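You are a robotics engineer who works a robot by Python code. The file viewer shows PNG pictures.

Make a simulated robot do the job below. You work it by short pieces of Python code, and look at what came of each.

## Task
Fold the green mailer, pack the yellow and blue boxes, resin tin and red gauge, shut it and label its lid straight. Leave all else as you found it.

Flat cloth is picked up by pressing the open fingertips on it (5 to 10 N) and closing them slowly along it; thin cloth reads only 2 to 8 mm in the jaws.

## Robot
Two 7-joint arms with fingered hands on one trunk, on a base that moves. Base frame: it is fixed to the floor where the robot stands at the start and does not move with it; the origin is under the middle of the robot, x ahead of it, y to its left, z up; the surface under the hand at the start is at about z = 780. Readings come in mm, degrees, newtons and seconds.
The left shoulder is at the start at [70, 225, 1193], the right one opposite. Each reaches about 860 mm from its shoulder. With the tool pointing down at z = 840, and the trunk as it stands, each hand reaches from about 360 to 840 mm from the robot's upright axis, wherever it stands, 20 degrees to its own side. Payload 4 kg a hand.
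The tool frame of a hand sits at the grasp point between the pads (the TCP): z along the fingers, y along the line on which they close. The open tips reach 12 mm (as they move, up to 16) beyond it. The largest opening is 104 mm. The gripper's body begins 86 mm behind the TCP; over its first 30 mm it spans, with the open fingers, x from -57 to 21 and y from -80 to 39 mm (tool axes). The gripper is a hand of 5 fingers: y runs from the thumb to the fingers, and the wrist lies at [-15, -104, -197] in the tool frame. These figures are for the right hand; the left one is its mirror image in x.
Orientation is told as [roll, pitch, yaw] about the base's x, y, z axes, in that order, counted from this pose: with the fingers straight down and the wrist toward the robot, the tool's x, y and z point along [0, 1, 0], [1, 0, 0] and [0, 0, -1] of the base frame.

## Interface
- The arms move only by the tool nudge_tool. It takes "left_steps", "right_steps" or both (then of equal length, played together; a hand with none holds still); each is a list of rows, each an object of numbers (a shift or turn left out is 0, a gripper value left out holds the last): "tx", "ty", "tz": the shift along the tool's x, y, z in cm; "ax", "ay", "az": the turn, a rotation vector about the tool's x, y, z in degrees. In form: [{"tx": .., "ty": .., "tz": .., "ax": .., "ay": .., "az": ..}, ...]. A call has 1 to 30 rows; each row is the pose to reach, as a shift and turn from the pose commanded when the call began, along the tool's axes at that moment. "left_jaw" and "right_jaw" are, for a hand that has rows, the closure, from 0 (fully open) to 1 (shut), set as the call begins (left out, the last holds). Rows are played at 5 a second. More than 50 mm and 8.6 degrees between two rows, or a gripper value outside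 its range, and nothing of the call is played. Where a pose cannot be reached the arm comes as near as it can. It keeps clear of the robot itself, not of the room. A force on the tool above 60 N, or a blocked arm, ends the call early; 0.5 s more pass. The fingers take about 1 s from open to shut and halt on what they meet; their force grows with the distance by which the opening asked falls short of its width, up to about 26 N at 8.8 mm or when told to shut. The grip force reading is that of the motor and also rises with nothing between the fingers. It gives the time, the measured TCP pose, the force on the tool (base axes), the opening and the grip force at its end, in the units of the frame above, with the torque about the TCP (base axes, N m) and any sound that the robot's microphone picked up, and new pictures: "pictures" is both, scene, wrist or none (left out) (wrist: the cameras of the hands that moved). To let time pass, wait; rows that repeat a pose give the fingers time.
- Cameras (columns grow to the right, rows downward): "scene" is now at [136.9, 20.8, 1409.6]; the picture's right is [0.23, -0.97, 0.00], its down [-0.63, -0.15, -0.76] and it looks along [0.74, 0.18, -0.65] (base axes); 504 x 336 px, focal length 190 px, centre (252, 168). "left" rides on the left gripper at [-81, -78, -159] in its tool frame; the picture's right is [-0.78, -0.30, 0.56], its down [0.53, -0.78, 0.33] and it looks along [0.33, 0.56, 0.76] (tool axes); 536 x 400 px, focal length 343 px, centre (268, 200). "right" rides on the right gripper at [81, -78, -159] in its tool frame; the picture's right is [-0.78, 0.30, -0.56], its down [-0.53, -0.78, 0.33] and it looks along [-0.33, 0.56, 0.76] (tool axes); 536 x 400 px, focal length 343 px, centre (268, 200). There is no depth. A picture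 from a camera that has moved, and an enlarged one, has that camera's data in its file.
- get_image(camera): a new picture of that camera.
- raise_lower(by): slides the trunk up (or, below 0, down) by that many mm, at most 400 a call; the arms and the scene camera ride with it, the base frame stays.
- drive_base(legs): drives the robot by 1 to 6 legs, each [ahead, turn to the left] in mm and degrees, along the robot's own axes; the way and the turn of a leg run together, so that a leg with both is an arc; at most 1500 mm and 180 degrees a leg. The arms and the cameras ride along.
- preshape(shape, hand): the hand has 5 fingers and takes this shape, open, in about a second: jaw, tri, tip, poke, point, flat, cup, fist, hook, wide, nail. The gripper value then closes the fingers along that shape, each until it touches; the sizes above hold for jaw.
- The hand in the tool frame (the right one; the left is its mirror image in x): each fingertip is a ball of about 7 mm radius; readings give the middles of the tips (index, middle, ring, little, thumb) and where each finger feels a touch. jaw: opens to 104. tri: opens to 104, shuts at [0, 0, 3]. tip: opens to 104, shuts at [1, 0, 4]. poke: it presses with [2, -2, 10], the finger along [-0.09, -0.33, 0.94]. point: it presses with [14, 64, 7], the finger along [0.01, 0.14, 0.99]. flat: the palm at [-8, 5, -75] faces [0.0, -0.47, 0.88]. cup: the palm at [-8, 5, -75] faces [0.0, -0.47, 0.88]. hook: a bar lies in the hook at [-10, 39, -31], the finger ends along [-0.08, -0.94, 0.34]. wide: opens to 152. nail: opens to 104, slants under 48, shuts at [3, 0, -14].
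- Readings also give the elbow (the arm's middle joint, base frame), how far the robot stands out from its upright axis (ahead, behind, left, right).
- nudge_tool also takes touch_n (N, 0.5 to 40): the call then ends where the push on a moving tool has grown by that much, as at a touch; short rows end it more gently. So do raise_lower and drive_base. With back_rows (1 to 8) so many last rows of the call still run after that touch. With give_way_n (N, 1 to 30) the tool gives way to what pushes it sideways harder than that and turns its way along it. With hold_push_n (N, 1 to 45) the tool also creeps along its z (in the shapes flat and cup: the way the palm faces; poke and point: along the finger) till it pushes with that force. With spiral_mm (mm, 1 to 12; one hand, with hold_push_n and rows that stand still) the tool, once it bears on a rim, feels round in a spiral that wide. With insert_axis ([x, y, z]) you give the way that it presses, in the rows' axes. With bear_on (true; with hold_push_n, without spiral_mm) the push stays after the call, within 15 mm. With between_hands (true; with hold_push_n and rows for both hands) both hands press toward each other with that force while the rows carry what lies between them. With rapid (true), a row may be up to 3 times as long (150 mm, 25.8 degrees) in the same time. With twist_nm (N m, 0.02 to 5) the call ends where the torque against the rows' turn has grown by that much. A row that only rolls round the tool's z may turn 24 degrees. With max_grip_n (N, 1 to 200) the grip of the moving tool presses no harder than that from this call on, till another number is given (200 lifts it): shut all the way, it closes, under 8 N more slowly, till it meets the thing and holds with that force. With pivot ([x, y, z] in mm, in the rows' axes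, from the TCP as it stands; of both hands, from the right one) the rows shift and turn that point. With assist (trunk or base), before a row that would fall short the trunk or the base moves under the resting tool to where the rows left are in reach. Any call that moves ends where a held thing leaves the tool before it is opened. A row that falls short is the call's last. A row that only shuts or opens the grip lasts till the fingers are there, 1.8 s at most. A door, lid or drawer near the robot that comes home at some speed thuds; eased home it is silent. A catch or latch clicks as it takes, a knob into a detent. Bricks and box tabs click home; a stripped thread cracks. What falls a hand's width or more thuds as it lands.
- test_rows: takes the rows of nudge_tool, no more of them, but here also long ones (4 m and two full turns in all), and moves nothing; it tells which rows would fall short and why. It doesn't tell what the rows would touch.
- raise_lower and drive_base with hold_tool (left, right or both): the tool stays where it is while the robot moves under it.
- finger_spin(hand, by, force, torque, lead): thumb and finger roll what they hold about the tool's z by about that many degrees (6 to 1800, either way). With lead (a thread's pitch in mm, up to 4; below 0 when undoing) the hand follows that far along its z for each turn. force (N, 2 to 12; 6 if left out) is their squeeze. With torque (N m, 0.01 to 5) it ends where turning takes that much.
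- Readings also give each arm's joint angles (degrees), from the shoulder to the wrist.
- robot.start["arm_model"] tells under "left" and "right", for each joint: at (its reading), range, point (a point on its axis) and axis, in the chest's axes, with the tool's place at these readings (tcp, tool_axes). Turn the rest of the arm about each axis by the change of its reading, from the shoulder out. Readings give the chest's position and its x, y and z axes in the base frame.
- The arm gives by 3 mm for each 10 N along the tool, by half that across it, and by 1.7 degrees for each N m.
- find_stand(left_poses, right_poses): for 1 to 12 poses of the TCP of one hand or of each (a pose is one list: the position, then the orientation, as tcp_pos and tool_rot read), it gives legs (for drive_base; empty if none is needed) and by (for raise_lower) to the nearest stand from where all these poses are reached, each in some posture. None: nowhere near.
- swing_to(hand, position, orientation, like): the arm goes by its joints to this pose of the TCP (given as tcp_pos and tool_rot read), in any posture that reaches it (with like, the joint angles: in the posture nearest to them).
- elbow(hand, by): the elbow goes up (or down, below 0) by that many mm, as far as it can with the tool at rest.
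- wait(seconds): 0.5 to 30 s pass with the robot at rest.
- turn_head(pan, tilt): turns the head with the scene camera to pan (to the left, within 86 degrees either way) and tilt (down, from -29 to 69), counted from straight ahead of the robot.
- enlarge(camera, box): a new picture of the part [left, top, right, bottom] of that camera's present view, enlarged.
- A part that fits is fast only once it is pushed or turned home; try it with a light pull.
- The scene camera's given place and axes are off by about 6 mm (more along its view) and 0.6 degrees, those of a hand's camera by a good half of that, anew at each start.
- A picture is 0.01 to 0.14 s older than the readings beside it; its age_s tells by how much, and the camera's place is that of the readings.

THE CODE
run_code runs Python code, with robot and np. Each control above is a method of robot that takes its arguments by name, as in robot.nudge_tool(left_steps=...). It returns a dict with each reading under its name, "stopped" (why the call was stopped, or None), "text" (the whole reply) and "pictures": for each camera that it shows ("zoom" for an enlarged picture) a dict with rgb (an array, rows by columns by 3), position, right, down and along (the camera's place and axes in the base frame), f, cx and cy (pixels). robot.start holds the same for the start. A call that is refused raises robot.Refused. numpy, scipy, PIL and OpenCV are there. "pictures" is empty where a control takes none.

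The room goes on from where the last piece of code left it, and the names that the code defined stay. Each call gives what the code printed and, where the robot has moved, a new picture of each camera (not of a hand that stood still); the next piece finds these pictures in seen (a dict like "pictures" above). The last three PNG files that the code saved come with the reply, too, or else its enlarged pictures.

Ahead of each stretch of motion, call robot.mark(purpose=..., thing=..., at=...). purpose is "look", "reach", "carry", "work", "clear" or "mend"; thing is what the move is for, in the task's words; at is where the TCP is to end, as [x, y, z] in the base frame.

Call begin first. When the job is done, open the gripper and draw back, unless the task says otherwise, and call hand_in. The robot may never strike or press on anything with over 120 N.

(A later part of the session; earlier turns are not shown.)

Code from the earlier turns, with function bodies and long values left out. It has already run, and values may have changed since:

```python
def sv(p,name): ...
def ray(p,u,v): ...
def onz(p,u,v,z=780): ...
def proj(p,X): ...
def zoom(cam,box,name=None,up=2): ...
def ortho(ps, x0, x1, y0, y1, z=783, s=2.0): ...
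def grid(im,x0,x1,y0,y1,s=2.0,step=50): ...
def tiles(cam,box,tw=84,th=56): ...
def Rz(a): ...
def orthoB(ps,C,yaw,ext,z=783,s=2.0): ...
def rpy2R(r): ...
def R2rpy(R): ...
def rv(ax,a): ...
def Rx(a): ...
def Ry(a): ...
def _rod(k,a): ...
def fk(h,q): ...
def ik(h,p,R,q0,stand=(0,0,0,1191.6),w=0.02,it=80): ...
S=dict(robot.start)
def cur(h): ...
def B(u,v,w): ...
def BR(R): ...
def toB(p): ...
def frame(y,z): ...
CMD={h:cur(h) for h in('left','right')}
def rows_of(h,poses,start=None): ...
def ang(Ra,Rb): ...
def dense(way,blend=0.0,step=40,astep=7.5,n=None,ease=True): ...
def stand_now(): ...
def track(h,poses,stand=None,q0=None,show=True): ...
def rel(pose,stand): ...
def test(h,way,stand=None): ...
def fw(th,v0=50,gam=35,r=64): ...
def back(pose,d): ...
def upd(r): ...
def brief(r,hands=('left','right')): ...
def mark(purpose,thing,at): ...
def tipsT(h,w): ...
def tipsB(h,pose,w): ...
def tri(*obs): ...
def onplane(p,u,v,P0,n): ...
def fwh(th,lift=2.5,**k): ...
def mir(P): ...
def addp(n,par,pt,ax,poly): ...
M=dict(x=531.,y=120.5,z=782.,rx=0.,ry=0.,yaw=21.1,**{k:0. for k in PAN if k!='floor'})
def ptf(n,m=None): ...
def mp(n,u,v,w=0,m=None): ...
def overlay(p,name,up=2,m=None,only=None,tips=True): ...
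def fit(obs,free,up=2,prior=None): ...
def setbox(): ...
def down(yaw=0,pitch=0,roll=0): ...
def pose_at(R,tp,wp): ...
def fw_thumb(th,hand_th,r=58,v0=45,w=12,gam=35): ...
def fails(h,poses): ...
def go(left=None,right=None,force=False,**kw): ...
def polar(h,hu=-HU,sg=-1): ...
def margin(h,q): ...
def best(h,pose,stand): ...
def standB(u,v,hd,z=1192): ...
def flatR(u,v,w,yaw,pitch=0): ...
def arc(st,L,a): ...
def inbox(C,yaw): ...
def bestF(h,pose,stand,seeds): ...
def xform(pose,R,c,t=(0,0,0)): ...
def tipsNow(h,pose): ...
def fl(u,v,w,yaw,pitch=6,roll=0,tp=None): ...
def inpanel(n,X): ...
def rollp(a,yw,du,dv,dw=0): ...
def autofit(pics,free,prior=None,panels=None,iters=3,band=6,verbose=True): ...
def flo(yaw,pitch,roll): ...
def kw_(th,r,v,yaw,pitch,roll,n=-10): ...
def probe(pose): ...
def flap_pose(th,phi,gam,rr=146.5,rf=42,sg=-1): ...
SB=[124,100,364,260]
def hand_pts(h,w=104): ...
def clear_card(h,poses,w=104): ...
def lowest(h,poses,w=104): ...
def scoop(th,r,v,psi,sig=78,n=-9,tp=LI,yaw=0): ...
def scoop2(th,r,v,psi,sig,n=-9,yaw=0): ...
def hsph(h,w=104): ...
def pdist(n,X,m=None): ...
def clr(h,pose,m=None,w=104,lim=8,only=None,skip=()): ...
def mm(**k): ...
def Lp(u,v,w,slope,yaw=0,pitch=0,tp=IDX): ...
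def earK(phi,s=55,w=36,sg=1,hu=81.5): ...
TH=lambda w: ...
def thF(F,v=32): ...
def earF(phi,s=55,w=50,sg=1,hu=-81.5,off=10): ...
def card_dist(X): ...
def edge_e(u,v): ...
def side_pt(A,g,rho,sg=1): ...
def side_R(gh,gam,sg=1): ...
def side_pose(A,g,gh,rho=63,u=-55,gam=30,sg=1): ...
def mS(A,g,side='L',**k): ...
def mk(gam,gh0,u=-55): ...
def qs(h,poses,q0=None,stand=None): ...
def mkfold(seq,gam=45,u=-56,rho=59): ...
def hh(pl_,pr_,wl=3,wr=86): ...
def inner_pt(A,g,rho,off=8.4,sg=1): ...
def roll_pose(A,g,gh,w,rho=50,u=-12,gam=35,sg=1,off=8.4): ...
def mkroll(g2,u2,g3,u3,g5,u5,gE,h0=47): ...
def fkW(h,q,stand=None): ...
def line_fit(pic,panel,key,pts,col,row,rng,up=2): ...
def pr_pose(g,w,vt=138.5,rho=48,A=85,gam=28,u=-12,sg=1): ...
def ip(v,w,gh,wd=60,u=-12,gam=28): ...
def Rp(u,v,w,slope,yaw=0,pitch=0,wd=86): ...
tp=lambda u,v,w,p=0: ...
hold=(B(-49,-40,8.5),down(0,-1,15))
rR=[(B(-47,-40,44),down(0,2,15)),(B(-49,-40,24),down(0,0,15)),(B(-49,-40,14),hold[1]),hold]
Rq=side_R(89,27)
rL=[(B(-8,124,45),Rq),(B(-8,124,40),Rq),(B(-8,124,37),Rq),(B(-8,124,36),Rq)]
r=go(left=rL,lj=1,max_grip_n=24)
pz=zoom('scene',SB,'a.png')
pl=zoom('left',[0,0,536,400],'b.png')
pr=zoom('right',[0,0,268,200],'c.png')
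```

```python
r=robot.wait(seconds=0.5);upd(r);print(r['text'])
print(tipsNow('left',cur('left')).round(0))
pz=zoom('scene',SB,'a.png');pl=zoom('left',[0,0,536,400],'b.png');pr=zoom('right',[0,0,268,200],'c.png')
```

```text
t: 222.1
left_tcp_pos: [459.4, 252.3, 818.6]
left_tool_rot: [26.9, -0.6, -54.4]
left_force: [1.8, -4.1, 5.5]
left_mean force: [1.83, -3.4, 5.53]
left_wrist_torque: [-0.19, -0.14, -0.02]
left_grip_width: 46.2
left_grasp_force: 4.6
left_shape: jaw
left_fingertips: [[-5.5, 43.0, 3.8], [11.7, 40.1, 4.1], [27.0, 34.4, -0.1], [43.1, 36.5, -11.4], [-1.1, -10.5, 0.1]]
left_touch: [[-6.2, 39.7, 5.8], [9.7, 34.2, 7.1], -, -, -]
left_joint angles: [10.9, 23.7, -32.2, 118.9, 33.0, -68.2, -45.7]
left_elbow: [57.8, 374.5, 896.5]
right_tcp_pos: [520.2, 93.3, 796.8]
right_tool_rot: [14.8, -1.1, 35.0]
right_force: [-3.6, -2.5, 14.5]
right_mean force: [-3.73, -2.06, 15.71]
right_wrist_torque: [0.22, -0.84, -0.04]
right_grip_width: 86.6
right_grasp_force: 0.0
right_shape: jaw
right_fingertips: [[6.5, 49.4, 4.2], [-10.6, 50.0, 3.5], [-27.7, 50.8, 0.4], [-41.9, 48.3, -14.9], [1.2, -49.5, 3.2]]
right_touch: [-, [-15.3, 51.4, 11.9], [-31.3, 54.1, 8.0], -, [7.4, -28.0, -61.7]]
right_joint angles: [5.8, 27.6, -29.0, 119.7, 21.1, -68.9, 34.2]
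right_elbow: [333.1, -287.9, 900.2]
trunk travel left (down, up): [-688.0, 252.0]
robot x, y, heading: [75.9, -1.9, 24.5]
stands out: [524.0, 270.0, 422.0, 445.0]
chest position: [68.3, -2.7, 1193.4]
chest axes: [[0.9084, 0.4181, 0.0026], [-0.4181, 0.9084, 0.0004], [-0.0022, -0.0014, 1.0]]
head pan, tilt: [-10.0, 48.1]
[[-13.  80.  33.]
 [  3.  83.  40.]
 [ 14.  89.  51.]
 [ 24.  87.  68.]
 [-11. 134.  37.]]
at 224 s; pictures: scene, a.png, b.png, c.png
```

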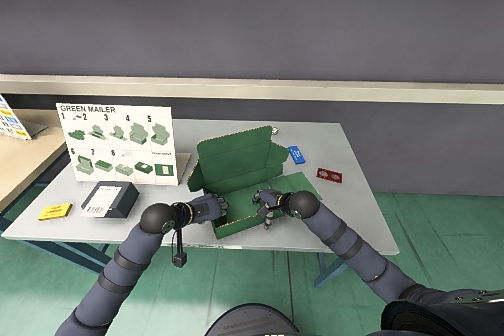

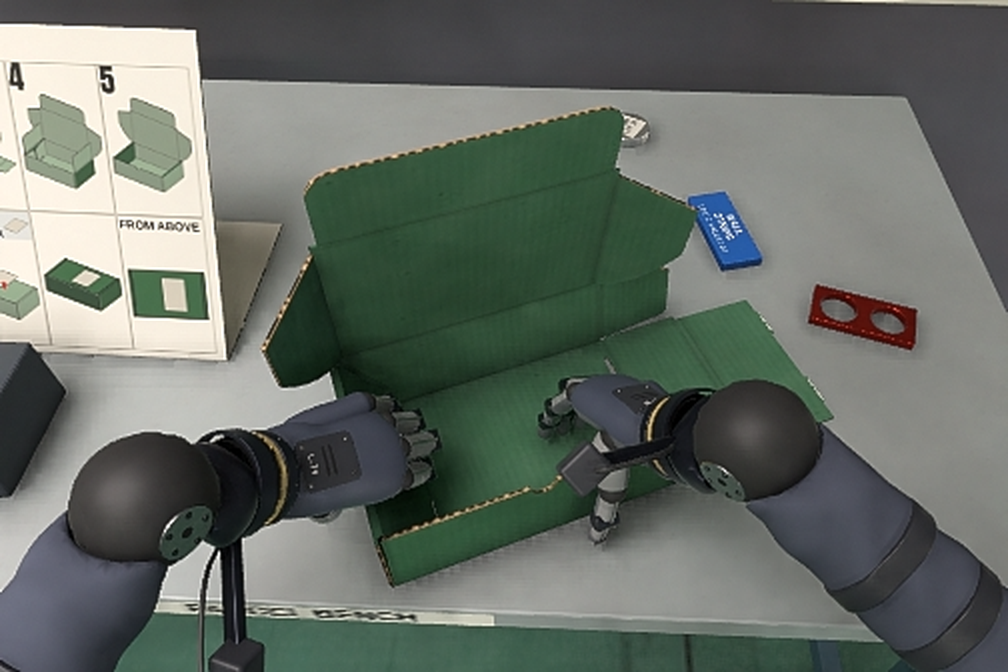

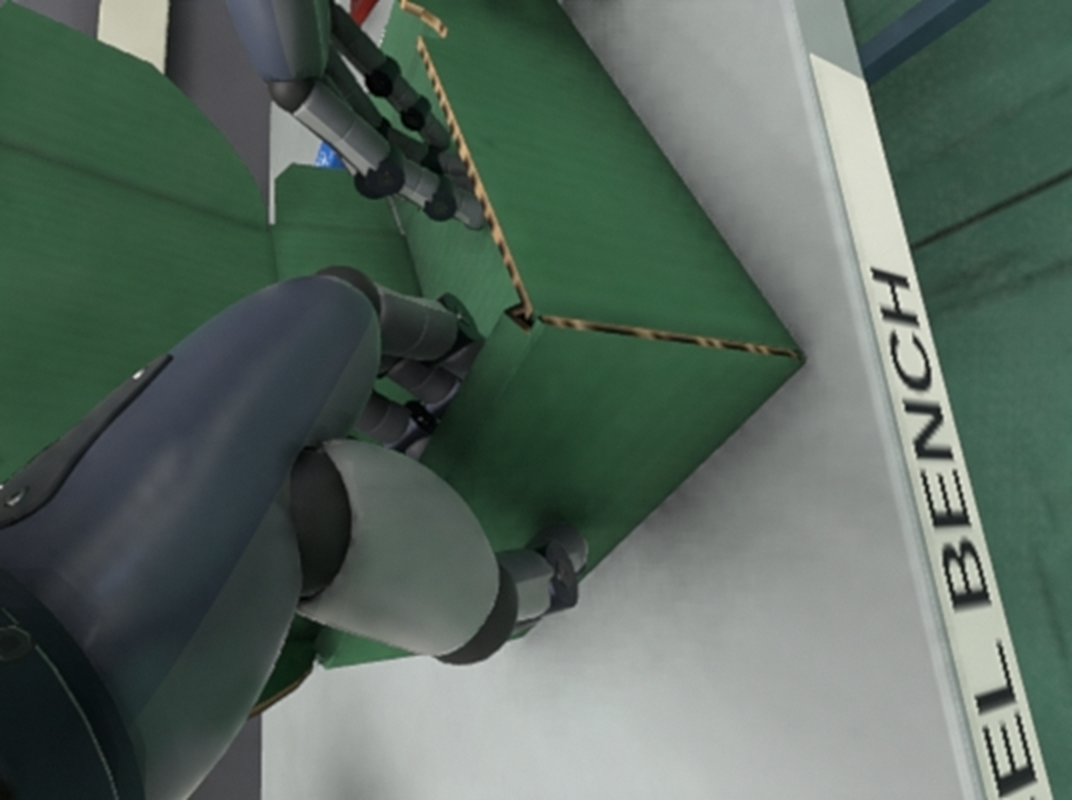

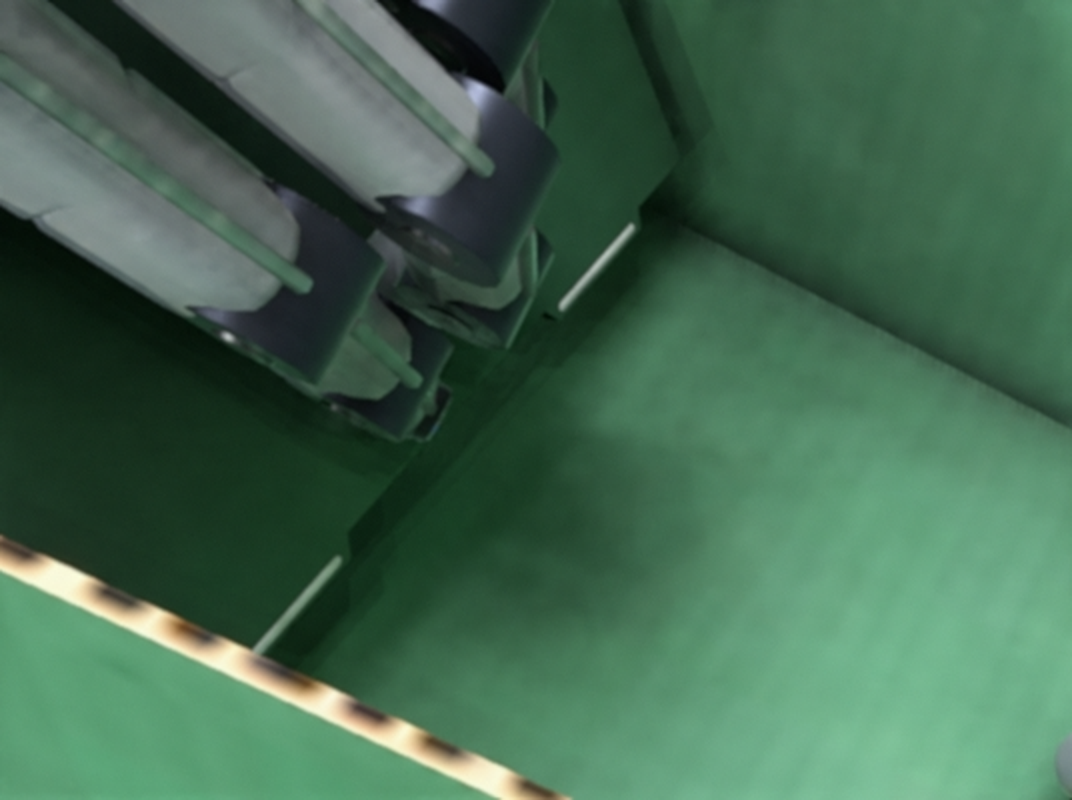

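```python
rL=[(B(-8,121,34),Rq),(B(-8,120.5,31),Rq),(B(-8,120.5,29),Rq)]+[(B(-8,120.5,28),Rq)]*5
r=go(left=rL,lj=1,max_grip_n=26)
print([l for l in r['text'].split('\n') if any(k in l for k in('sound','click','heard'))])
print(tipsNow('left',cur('left')).round(0))
pz=zoom('scene',SB,'a.png');pl=zoom('left',[0,0,536,400],'b.png');pr=zoom('right',[0,0,268,200],'c.png')
```

```text
t 228.4 stopped: None
   left_force: [1.0, -2.9, 8.2]
   left_mean force: [1.57, -2.18, 7.93]
   left_wrist_torque: [-0.23, -0.19, 0.01]
   left_grip_width: 46.1
   left_grasp_force: 4.8
   left_fingertips: [[-5.5, 43.0, 3.8], [12.5, 39.6, 3.9], [27.0, 34.4, -0.1], [43.1, 36.5, -11.4], [0.4, -11.9, 1.4]]
   left_touch: [[-5.6, 38.5, 5.7], [10.0, 33.7, 7.2], -, -, [0.4, -4.9, 1.5]]
   left_joint angles: [10.6, 23.4, -32.6, 117.9, 32.4, -67.1, -46.0]
   left joints allow a turn about the tool's z of: [230.0, -50.0]
   left tcpB [ -9.5 122.   32.4] cmd err [-1.5  1.5  4.4] 0.3
[]
[[-13.  79.  27.]
 [  3.  82.  35.]
 [ 14.  88.  45.]
 [ 24.  86.  63.]
 [ -9. 134.  31.]]
at 228 s; pictures: scene, left, a.png, b.png, c.png
```

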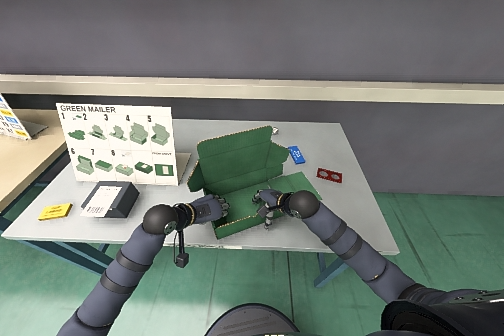

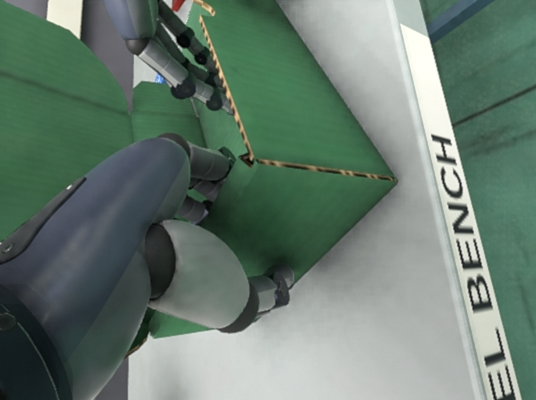

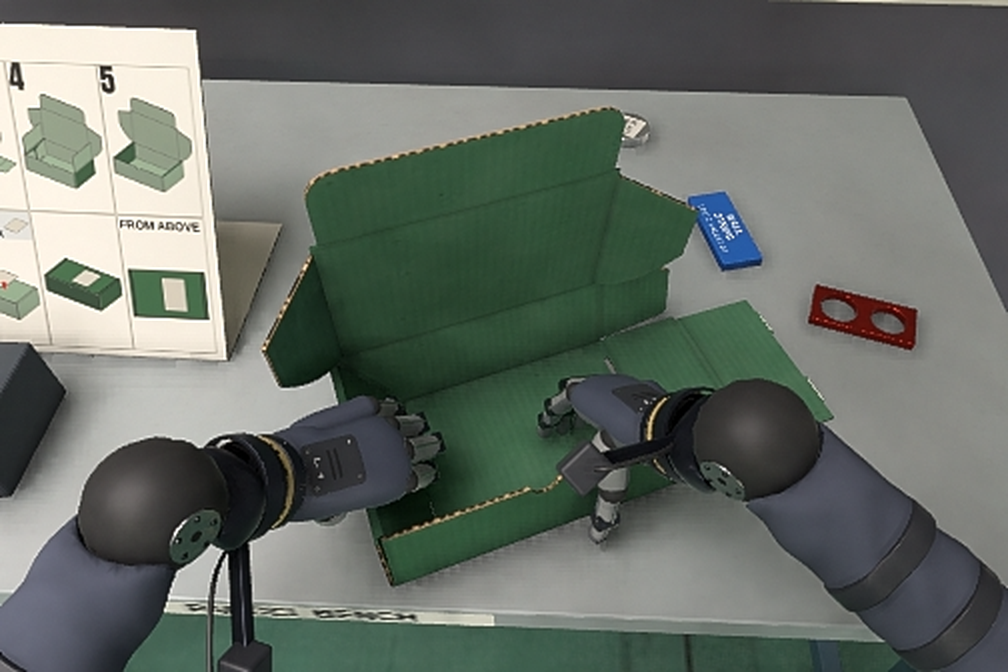

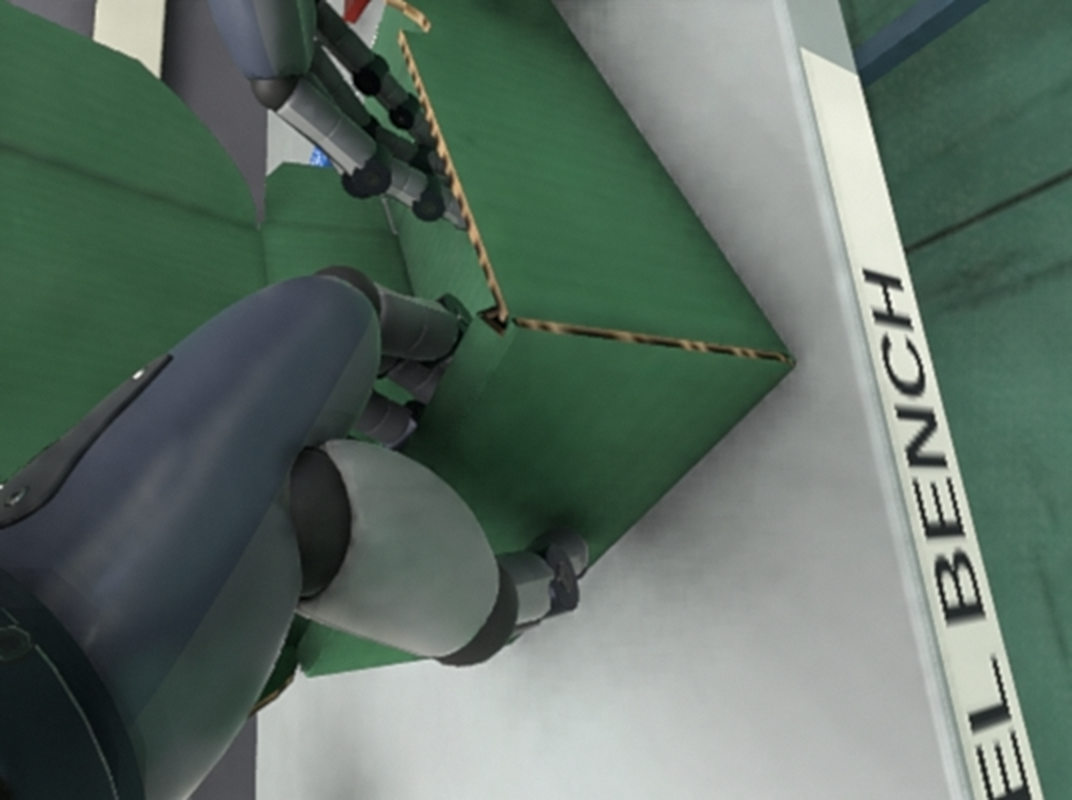

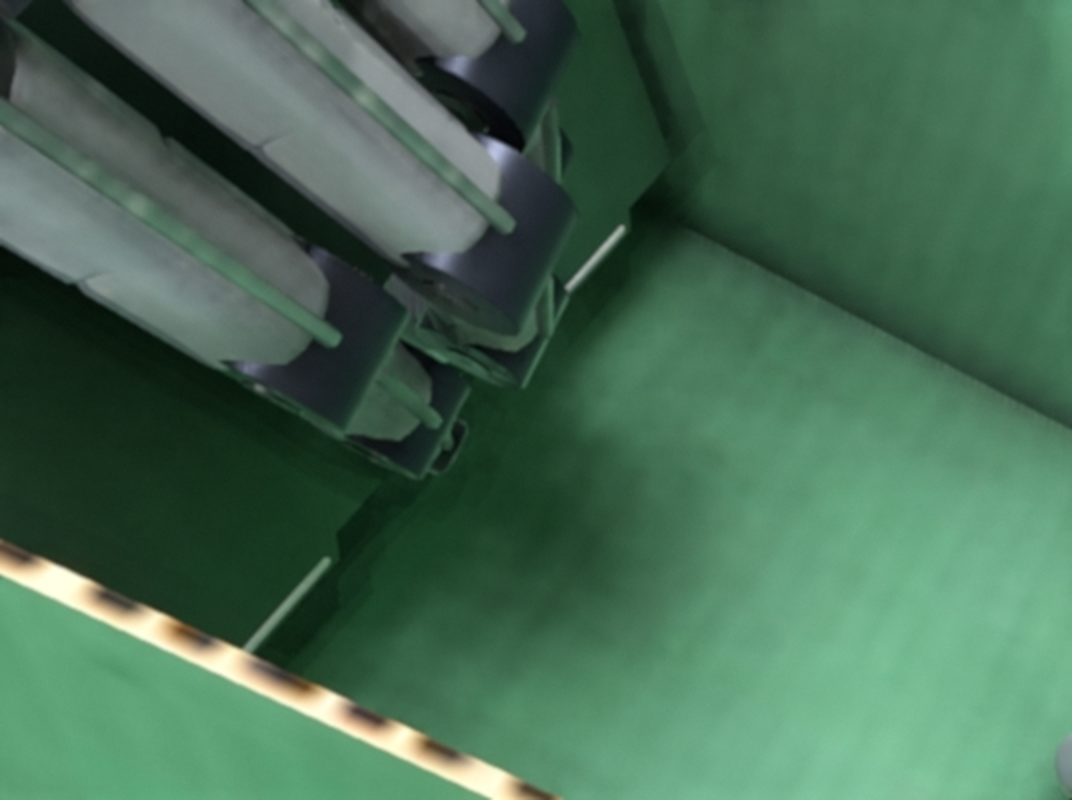

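```python
M.update(oL=89,sL=75,iL=72)
def fp(g,gh,rho,o=43,gam=27,u=-12,A=89): return pose_at(side_R(gh,gam),[-6,o,3.5],B(u,*inner_pt(A,g,rho)))
print(toB(CMD['left'][0]+CMD['left'][1]@np.array([-6,43,3.5])))
st_=[(244,92,62),(251,95,60),(258,98,58),(265,101,57),(272,102,56)]
for g,gh,rho in st_:
    p=fp(g,gh,rho);print(g,toB(p[0]).round(0),tipsB('left',p,72)[[0]].round(0).tolist(),clr('left',p,mS(89,min(g,269)),w=72,lim=8),hh(p,cur('right'),72))
print(fails('left',[fp(*s) for s in st_]))
```

```text
[-11.8  77.4  22.9]
244 [ -8. 129.  36.] [[-12.0, 86.0, 29.0]] iL:I 1(-12,270) I1-I 108
251 [ -8. 136.  36.] [[-12.0, 93.0, 26.0]] iL:I 1(-12,268) M2-I1 113
258 [ -8. 142.  36.] [[-12.0, 101.0, 25.0]] iL:I 0(-12,266) M2-I1 117
265 [ -8. 149.  37.] [[-12.0, 107.0, 24.0]] eFL:I 5(-103,193) eKL:M 7(103,204) sL:I2 5(-41,226) iL:I 0(-12,265) R2-I2 121
272 [ -8. 155.  37.] [[-12.0, 114.0, 23.0]] eFL:I -2(-103,193) eKL:M 1(102,204) oL:I 4(-12,148) sL:I2 -1(-41,220) iL:I -3(-12,265) R2-I1 127
None
at 228 s; pictures: scene
```

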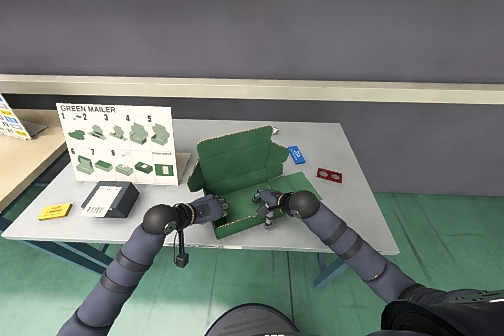

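```python
def snd(r): return [l for l in r['text'].split('\n') if any(k in l.lower() for k in('sound','click','heard','thud','crack'))]
hold=(CMD['right'][0]-np.array([0,0,4.]),CMD['right'][1])
rL=[fp(*s) for s in st_]
mark('work','green mailer left inner wall',rL[-1][0])
r=go(left=rL,right=[hold]);print(snd(r))
print(tipsNow('left',cur('left')).round(0))
pz=zoom('scene',SB,'a.png');pl=zoom('left',[0,0,536,400],'b.png');pr=zoom('right',[0,0,268,200],'c.png')
```

```text
t 229.4 stopped: stopped in row 3 (left hand): the held thing left the tool; the commanded pose is now the measured one
   left_force: [1.3, 0.0, 0.9]
   left_wrist_torque: [-0.06, -0.04, -0.01]
   left_grip_width: 45.4
   left_grasp_force: 7.1
   left_fingertips: [[-6.8, 41.5, 4.3], [10.8, 37.7, 4.5], [27.0, 34.4, -0.1], [43.1, 36.5, -11.4], [-1.6, -12.4, 1.3]]
   left_touch: [[-6.3, 37.6, 7.1], -, -, -, [0.8, -4.7, 1.5]]
   left_joint angles: [11.8, 23.0, -33.0, 119.3, 30.0, -72.2, -45.1]
   right_force: [0.0, -0.3, 1.9]
   right_wrist_torque: [0.04, -0.07, -0.01]
   right_grip_width: 89.6
   right_grasp_force: 0.0
   right_fingertips: [[6.5, 49.4, 4.2], [-11.7, 53.1, 3.1], [-29.3, 50.8, 0.7], [-41.9, 48.3, -14.9], [0.2, -51.7, 3.3]]
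   right_touch: [-, [-15.8, 54.2, 12.1], -, -, [6.6, -25.2, -63.3]]
   right_joint angles: [5.4, 27.6, -29.1, 119.8, 20.5, -67.7, 33.9]
   left joints allow a turn about the tool's z of: [230.0, -60.0]
   right joints allow a turn about the tool's z of: [80.0, -220.0]
   stopped in row 3 (left hand): the held thing left the tool; the commanded pose is now the measured one
   left tcpB [ -7.4 129.1  35.7] cmd err [0. 0. 0.] 0.0
   right tcpB [-50.8 -39.9  16.5] cmd err [0. 0. 0.] 0.0
[]
[[-11.  88.  27.]
 [  4.  91.  35.]
 [ 17.  94.  46.]
 [ 26.  91.  63.]
 [ -8. 142.  34.]]
at 229 s; pictures: scene, right, left, a.png, b.png, c.png
```

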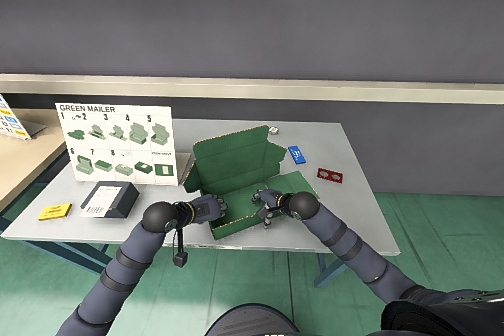

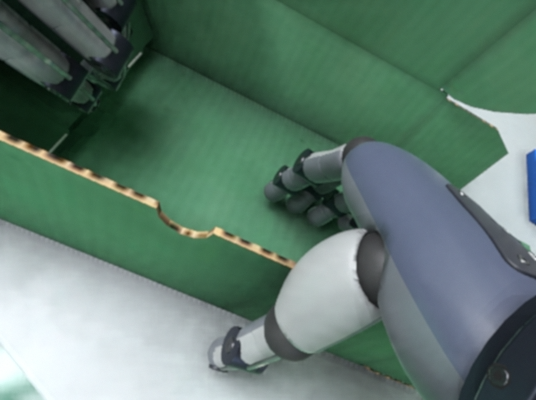

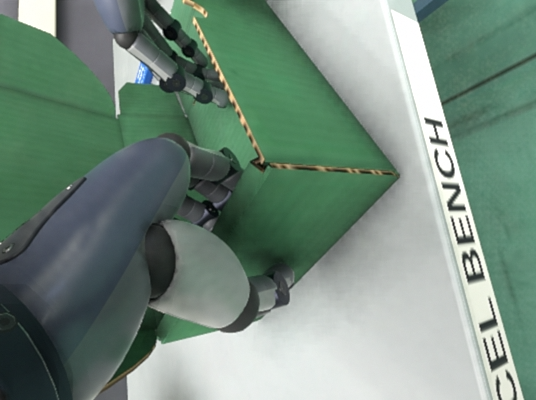

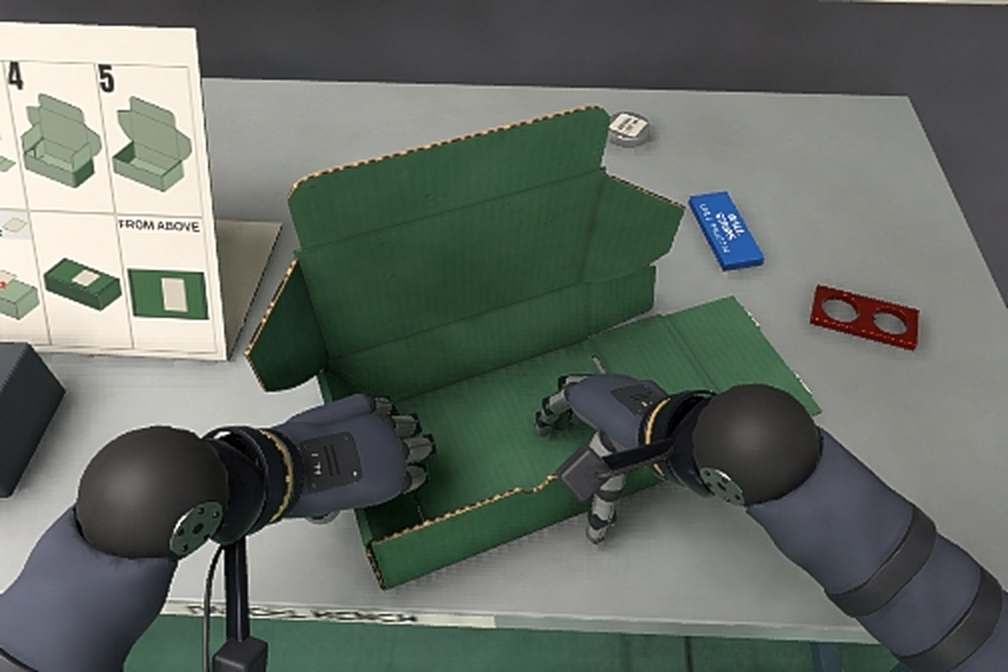

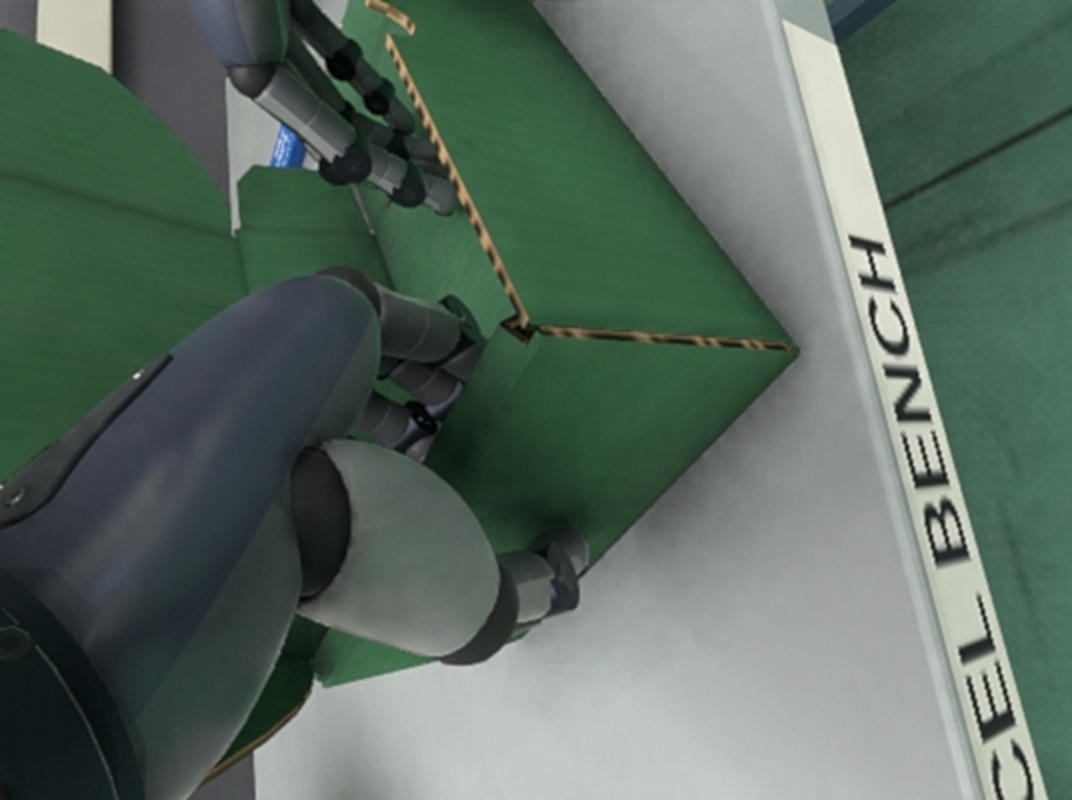

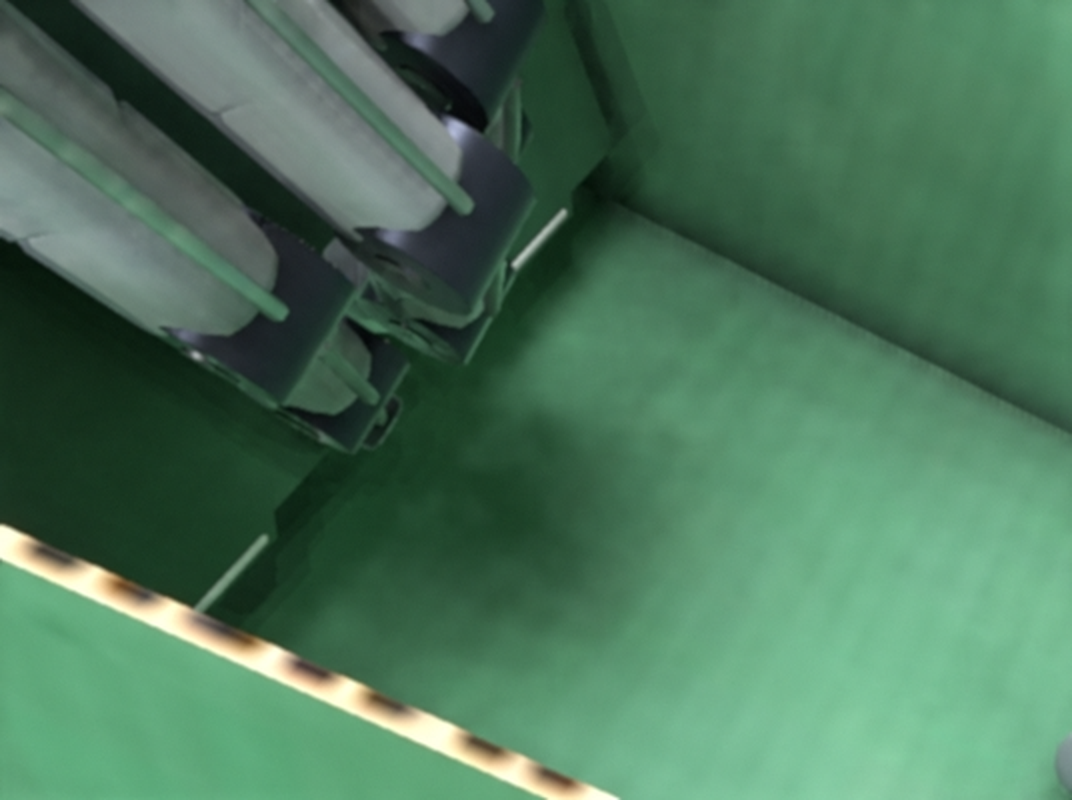

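```python
za=zoom('left',[225,135,305,195],'a.png');zb=zoom('scene',[200,215,250,250],'b.png');zc=zoom('scene',[190,175,240,210],'c.png')
obs=[(pz,'oL',(-83,126,0),383,588),(pz,'F',(-158.5,123.5,0),372,545),(pz,'iR',(76,-285,0),733,296),(pz,'lid',(318,115.5,0),297,254),(pz,'lid',(318,-115.5,0),602,168),(pz,'floor',(81.5,-123.5,0),587,340),
(pl,'oL',(-83,203.5,0),537,331),(pl,'oL',(-83,126,0),797,350),(pl,'F',(-158.5,123.5,0),526,318),(pl,'F',(-158.5,11,0),390,37),
(pr,'iL',(57,288,0),570,213),(pr,'iL',(-29,288,0),270,540),(pr,'iL',(76,285,0),612,155),(pr,'floor',(81.5,95,1.4),610,200)]
fit(obs[:-1],['x','y','yaw','oL','iL','F','K','lid'],prior={'sL':0.05})
```

```text
{'x': 538.7, 'y': 166.1, 'yaw': 37.2, 'oL': 90.5, 'iL': 76.1, 'F': 89.1, 'K': 72.7, 'lid': 31.5} res mm [2.4 1.4 1.6 1.  1.  2.8 1.6 4.  3.6 1.  1.9 1.6 0.8]
at 229 s; pictures: a.png, b.png, c.png
```

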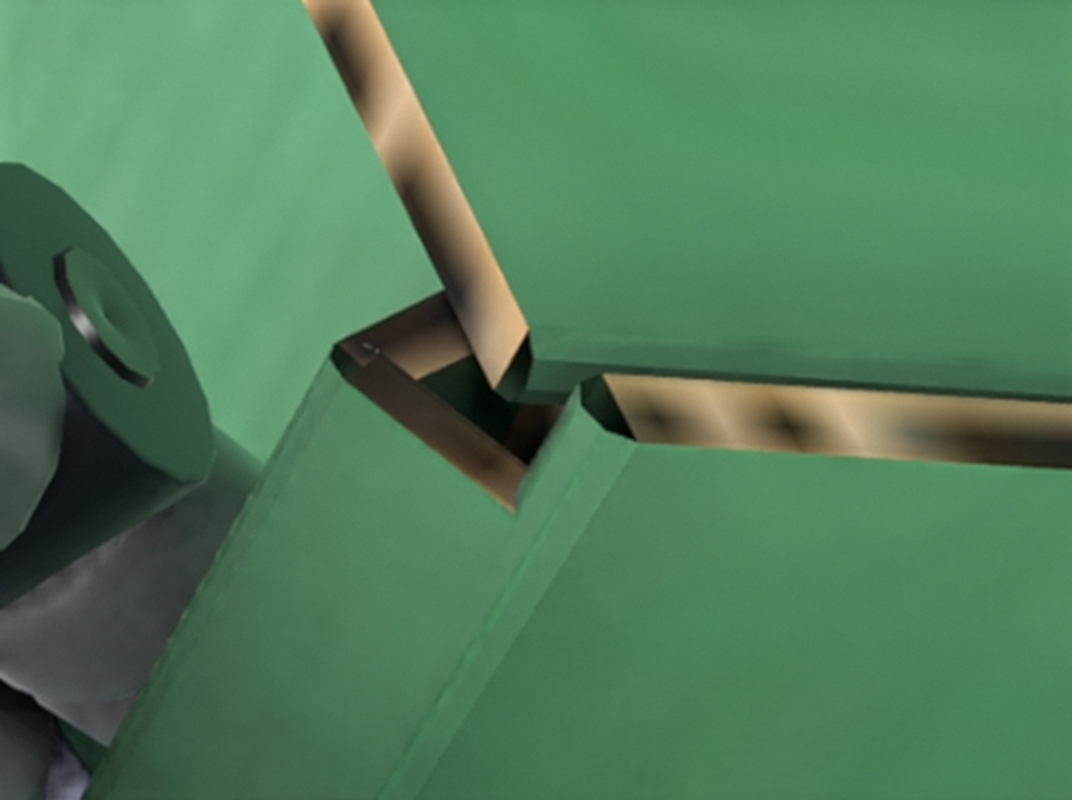

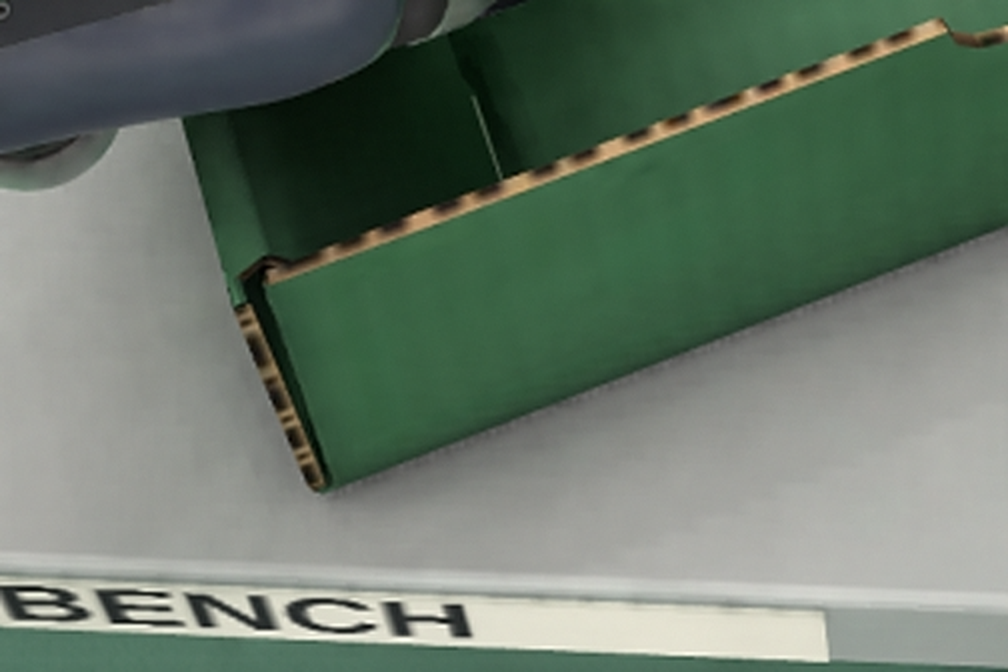

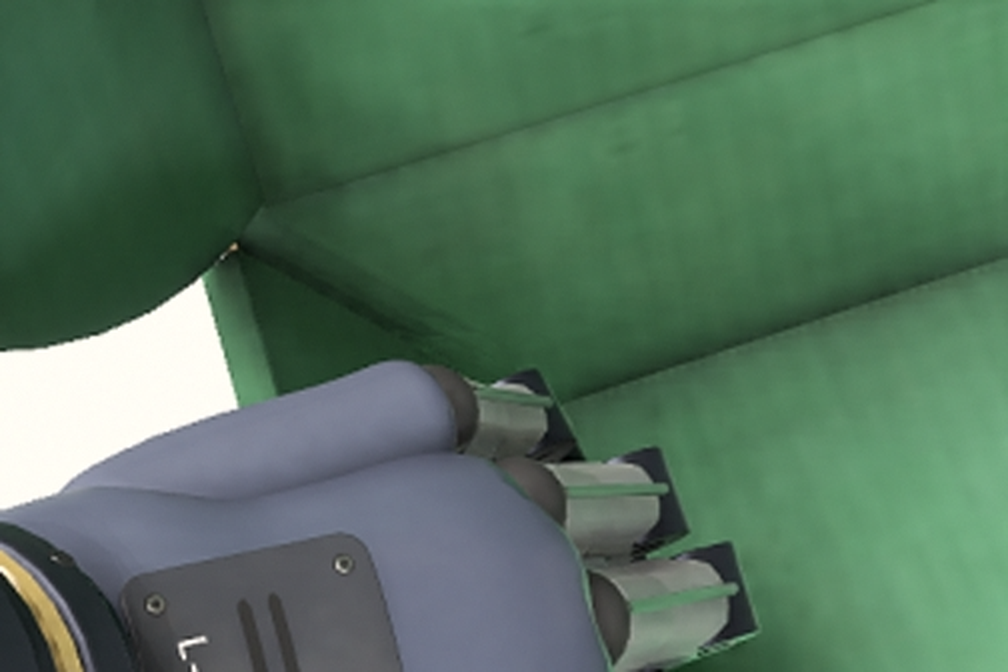

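```python
pr=zoom('right',[0,0,536,400],'c.png')
M.update(K=84,lid=15)
obs=[(pz,'oL',(-83,126,0),383,588),(pz,'F',(-158.5,123.5,0),372,545),(pz,'iR',(76,-285,0),733,296),(pz,'lid',(318,115.5,0),297,254),(pz,'lid',(318,-115.5,0),602,168),(pz,'floor',(81.5,-123.5,0),587,340),(pz,'eKR',(140,-200,0),654,266),(pz,'eKR',(87,-199,0),654,312),(zc,'K',(158.5,115.5,0),262,205),
(pl,'oL',(-83,203.5,0),537,331),(pl,'oL',(-83,126,0),797,350),(pl,'F',(-158.5,123.5,0),526,318),(pl,'F',(-158.5,11,0),390,37),
(pr,'K',(158.5,-115.5,0),884,180),(pr,'eKR',(140,-200,0),1014,304),(pr,'F',(-158.5,11,0),316,403),(pr,'F',(-158.5,-11,0),431,459)]
fit(obs,['x','y','yaw','oL','F','K','lid','eKR'])
overlay(pr,'c.png');overlay(zc,'b.png');overlay(za,'a.png')
```

```text
{'x': 537.4, 'y': 166.1, 'yaw': 37.3, 'oL': 92.0, 'F': 90.3, 'K': 82.3, 'lid': 18.6, 'eKR': -4.6} res mm [2.7 0.7 0.7 1.7 1.9 1.8 3.1 3.6 0.8 0.9 4.8 4.3 0.2 3.7 3.6 1.6 0.6]
at 229 s; pictures: c.png, b.png, a.png
```

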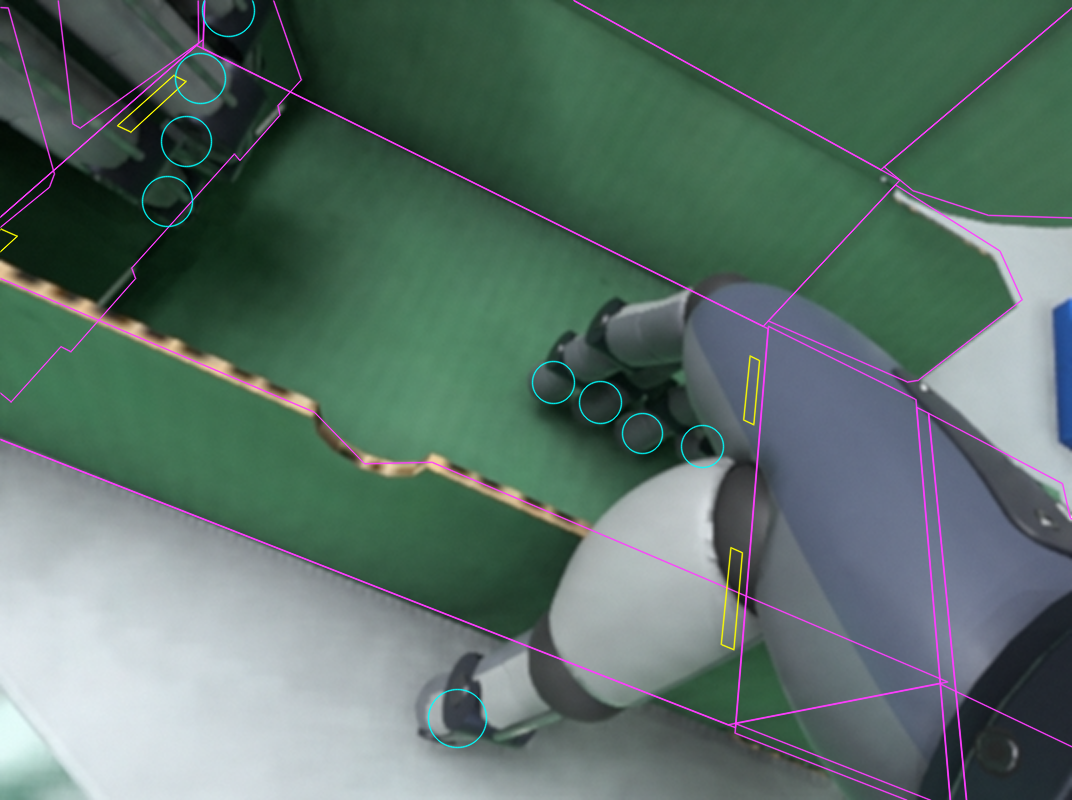

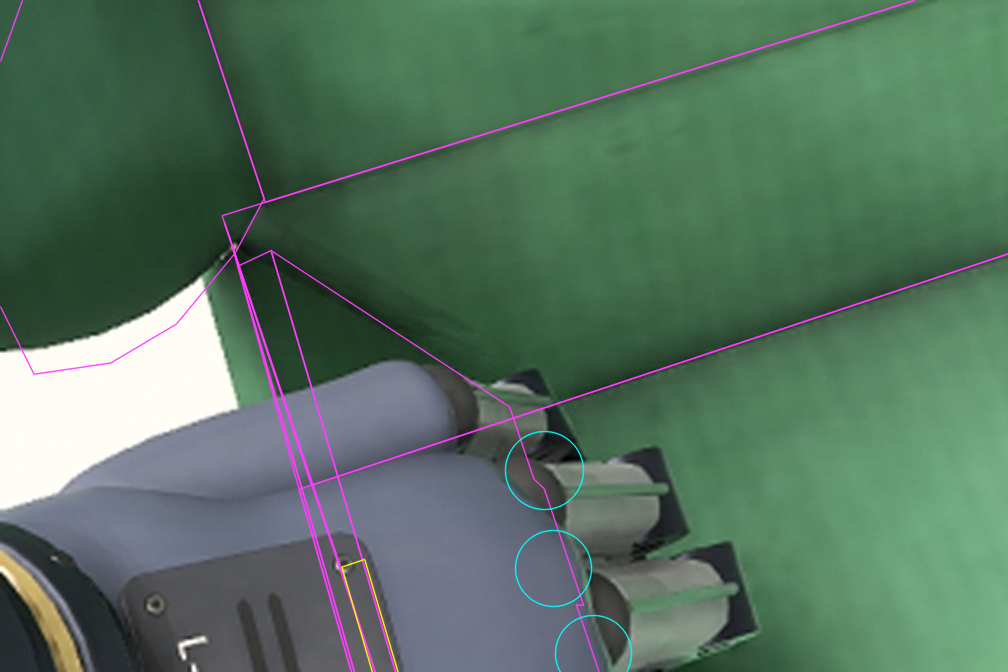

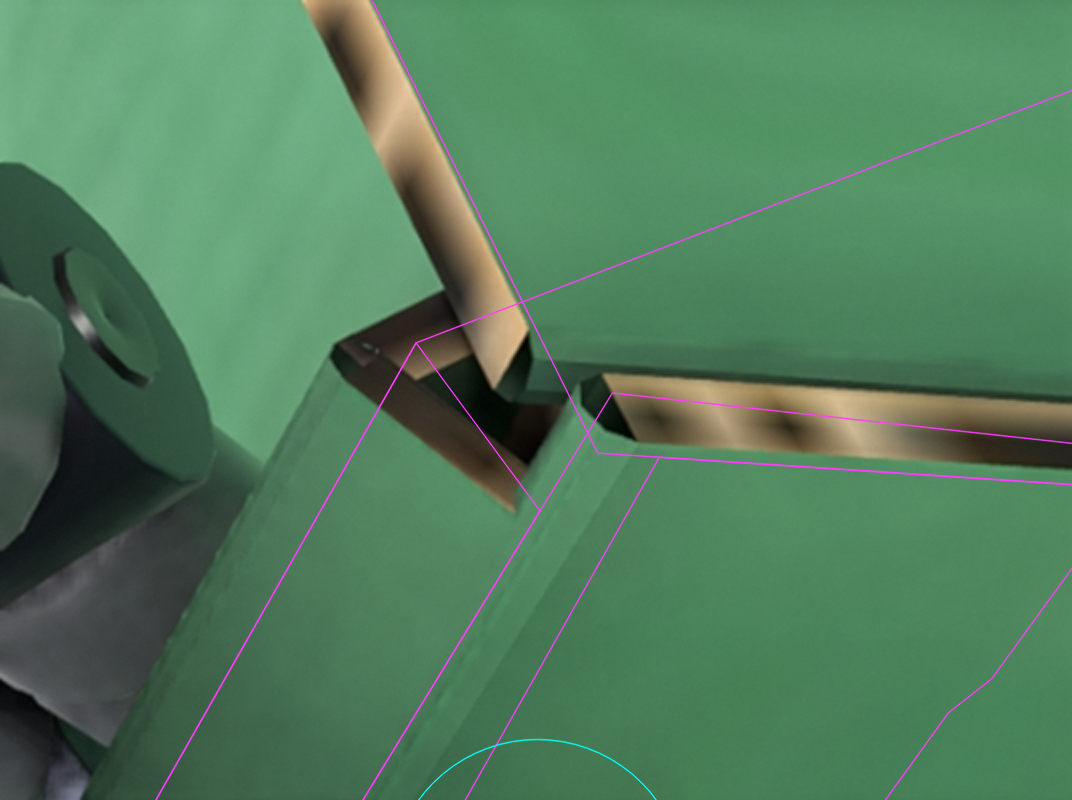

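```python
M.update(oL=88,sL=70,iL=80,K=83,lid=17);setbox()
print(tipsNow('left',cur('left')).round(0)[[0,4]],tipsNow('right',cur('right')).round(0)[[0,4]])
hold=(CMD['right'][0]-np.array([0,0,11.]),CMD['right'][1])
mark('work','green mailer floor',hold[0])
r=go(right=[((hold[0]+CMD['right'][0])/2,hold[1]),hold])
st_=[(243,92,63),(250,94,61),(257,97,59),(264,100,57)]
rL=[fp(*s,o=41,A=88) for s in st_]
mark('work','green mailer left inner wall',rL[-1][0])
r=go(left=rL,lj=0.35);print(snd(r),S['right_force'])
print(tipsNow('left',cur('left')).round(0))
pz=zoom('scene',SB,'a.png');pl=zoom('left',[0,0,536,400],'b.png');pr=zoom('right',[0,0,268,200],'c.png')
```

```text
[[-12.  81.  27.]
 [ -8. 134.  34.]] [[  -6.  -40.   16.]
 [-107.  -43.   11.]]
t 230.3 stopped: None
   right_force: [-1.6, -2.9, 16.4]
   right_wrist_torque: [0.19, -0.83, -0.12]
   right_grip_width: 85.3
   right_grasp_force: 0.0
   right_fingertips: [[6.5, 49.4, 4.2], [-10.2, 50.7, 2.8], [-26.8, 50.2, 0.0], [-41.9, 48.3, -14.9], [0.2, -51.7, 3.3]]
   right_touch: [-, [-14.0, 52.9, 11.3], [-31.2, 52.2, 6.5], -, [8.2, -24.1, -65.1]]
   right_joint angles: [4.5, 27.5, -29.1, 119.5, 19.0, -65.6, 33.9]
   right joints allow a turn about the tool's z of: [80.0, -220.0]
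   right tcpB [-53.9 -46.5  13.2] cmd err [ 1.6 -0.4  7.7] 1.5
t 231.6 stopped: None
   left_force: [4.2, -3.8, 4.1]
   left_wrist_torque: [-0.19, -0.2, 0.08]
   left_grip_width: 79.3
   left_grasp_force: 0.0
   left_fingertips: [[-5.9, 57.6, 2.4], [10.8, 53.0, 2.7], [27.9, 47.9, -0.5], [43.0, 43.3, -13.3], [-0.1, -41.0, 2.5]]
   left_touch: [[-7.7, 52.7, 4.9], [10.3, 47.7, 6.6], [26.4, 42.2, 3.4], -, -]
   left_joint angles: [13.0, 24.4, -34.1, 121.2, 27.2, -78.1, -43.3]
   left joints allow a turn about the tool's z of: [220.0, -70.0]
   left tcpB [-11.1 144.1  39.1] cmd err [-2.8 -3.2  2.7] 1.0
[] [-1.7, -1.0, 17.7]
[[-15.  88.  25.]
 [ -0.  91.  33.]
 [ 13.  95.  45.]
 [ 21.  96.  63.]
 [-10. 185.  43.]]
at 234 s; pictures: scene, left, a.png, b.png, c.png
```

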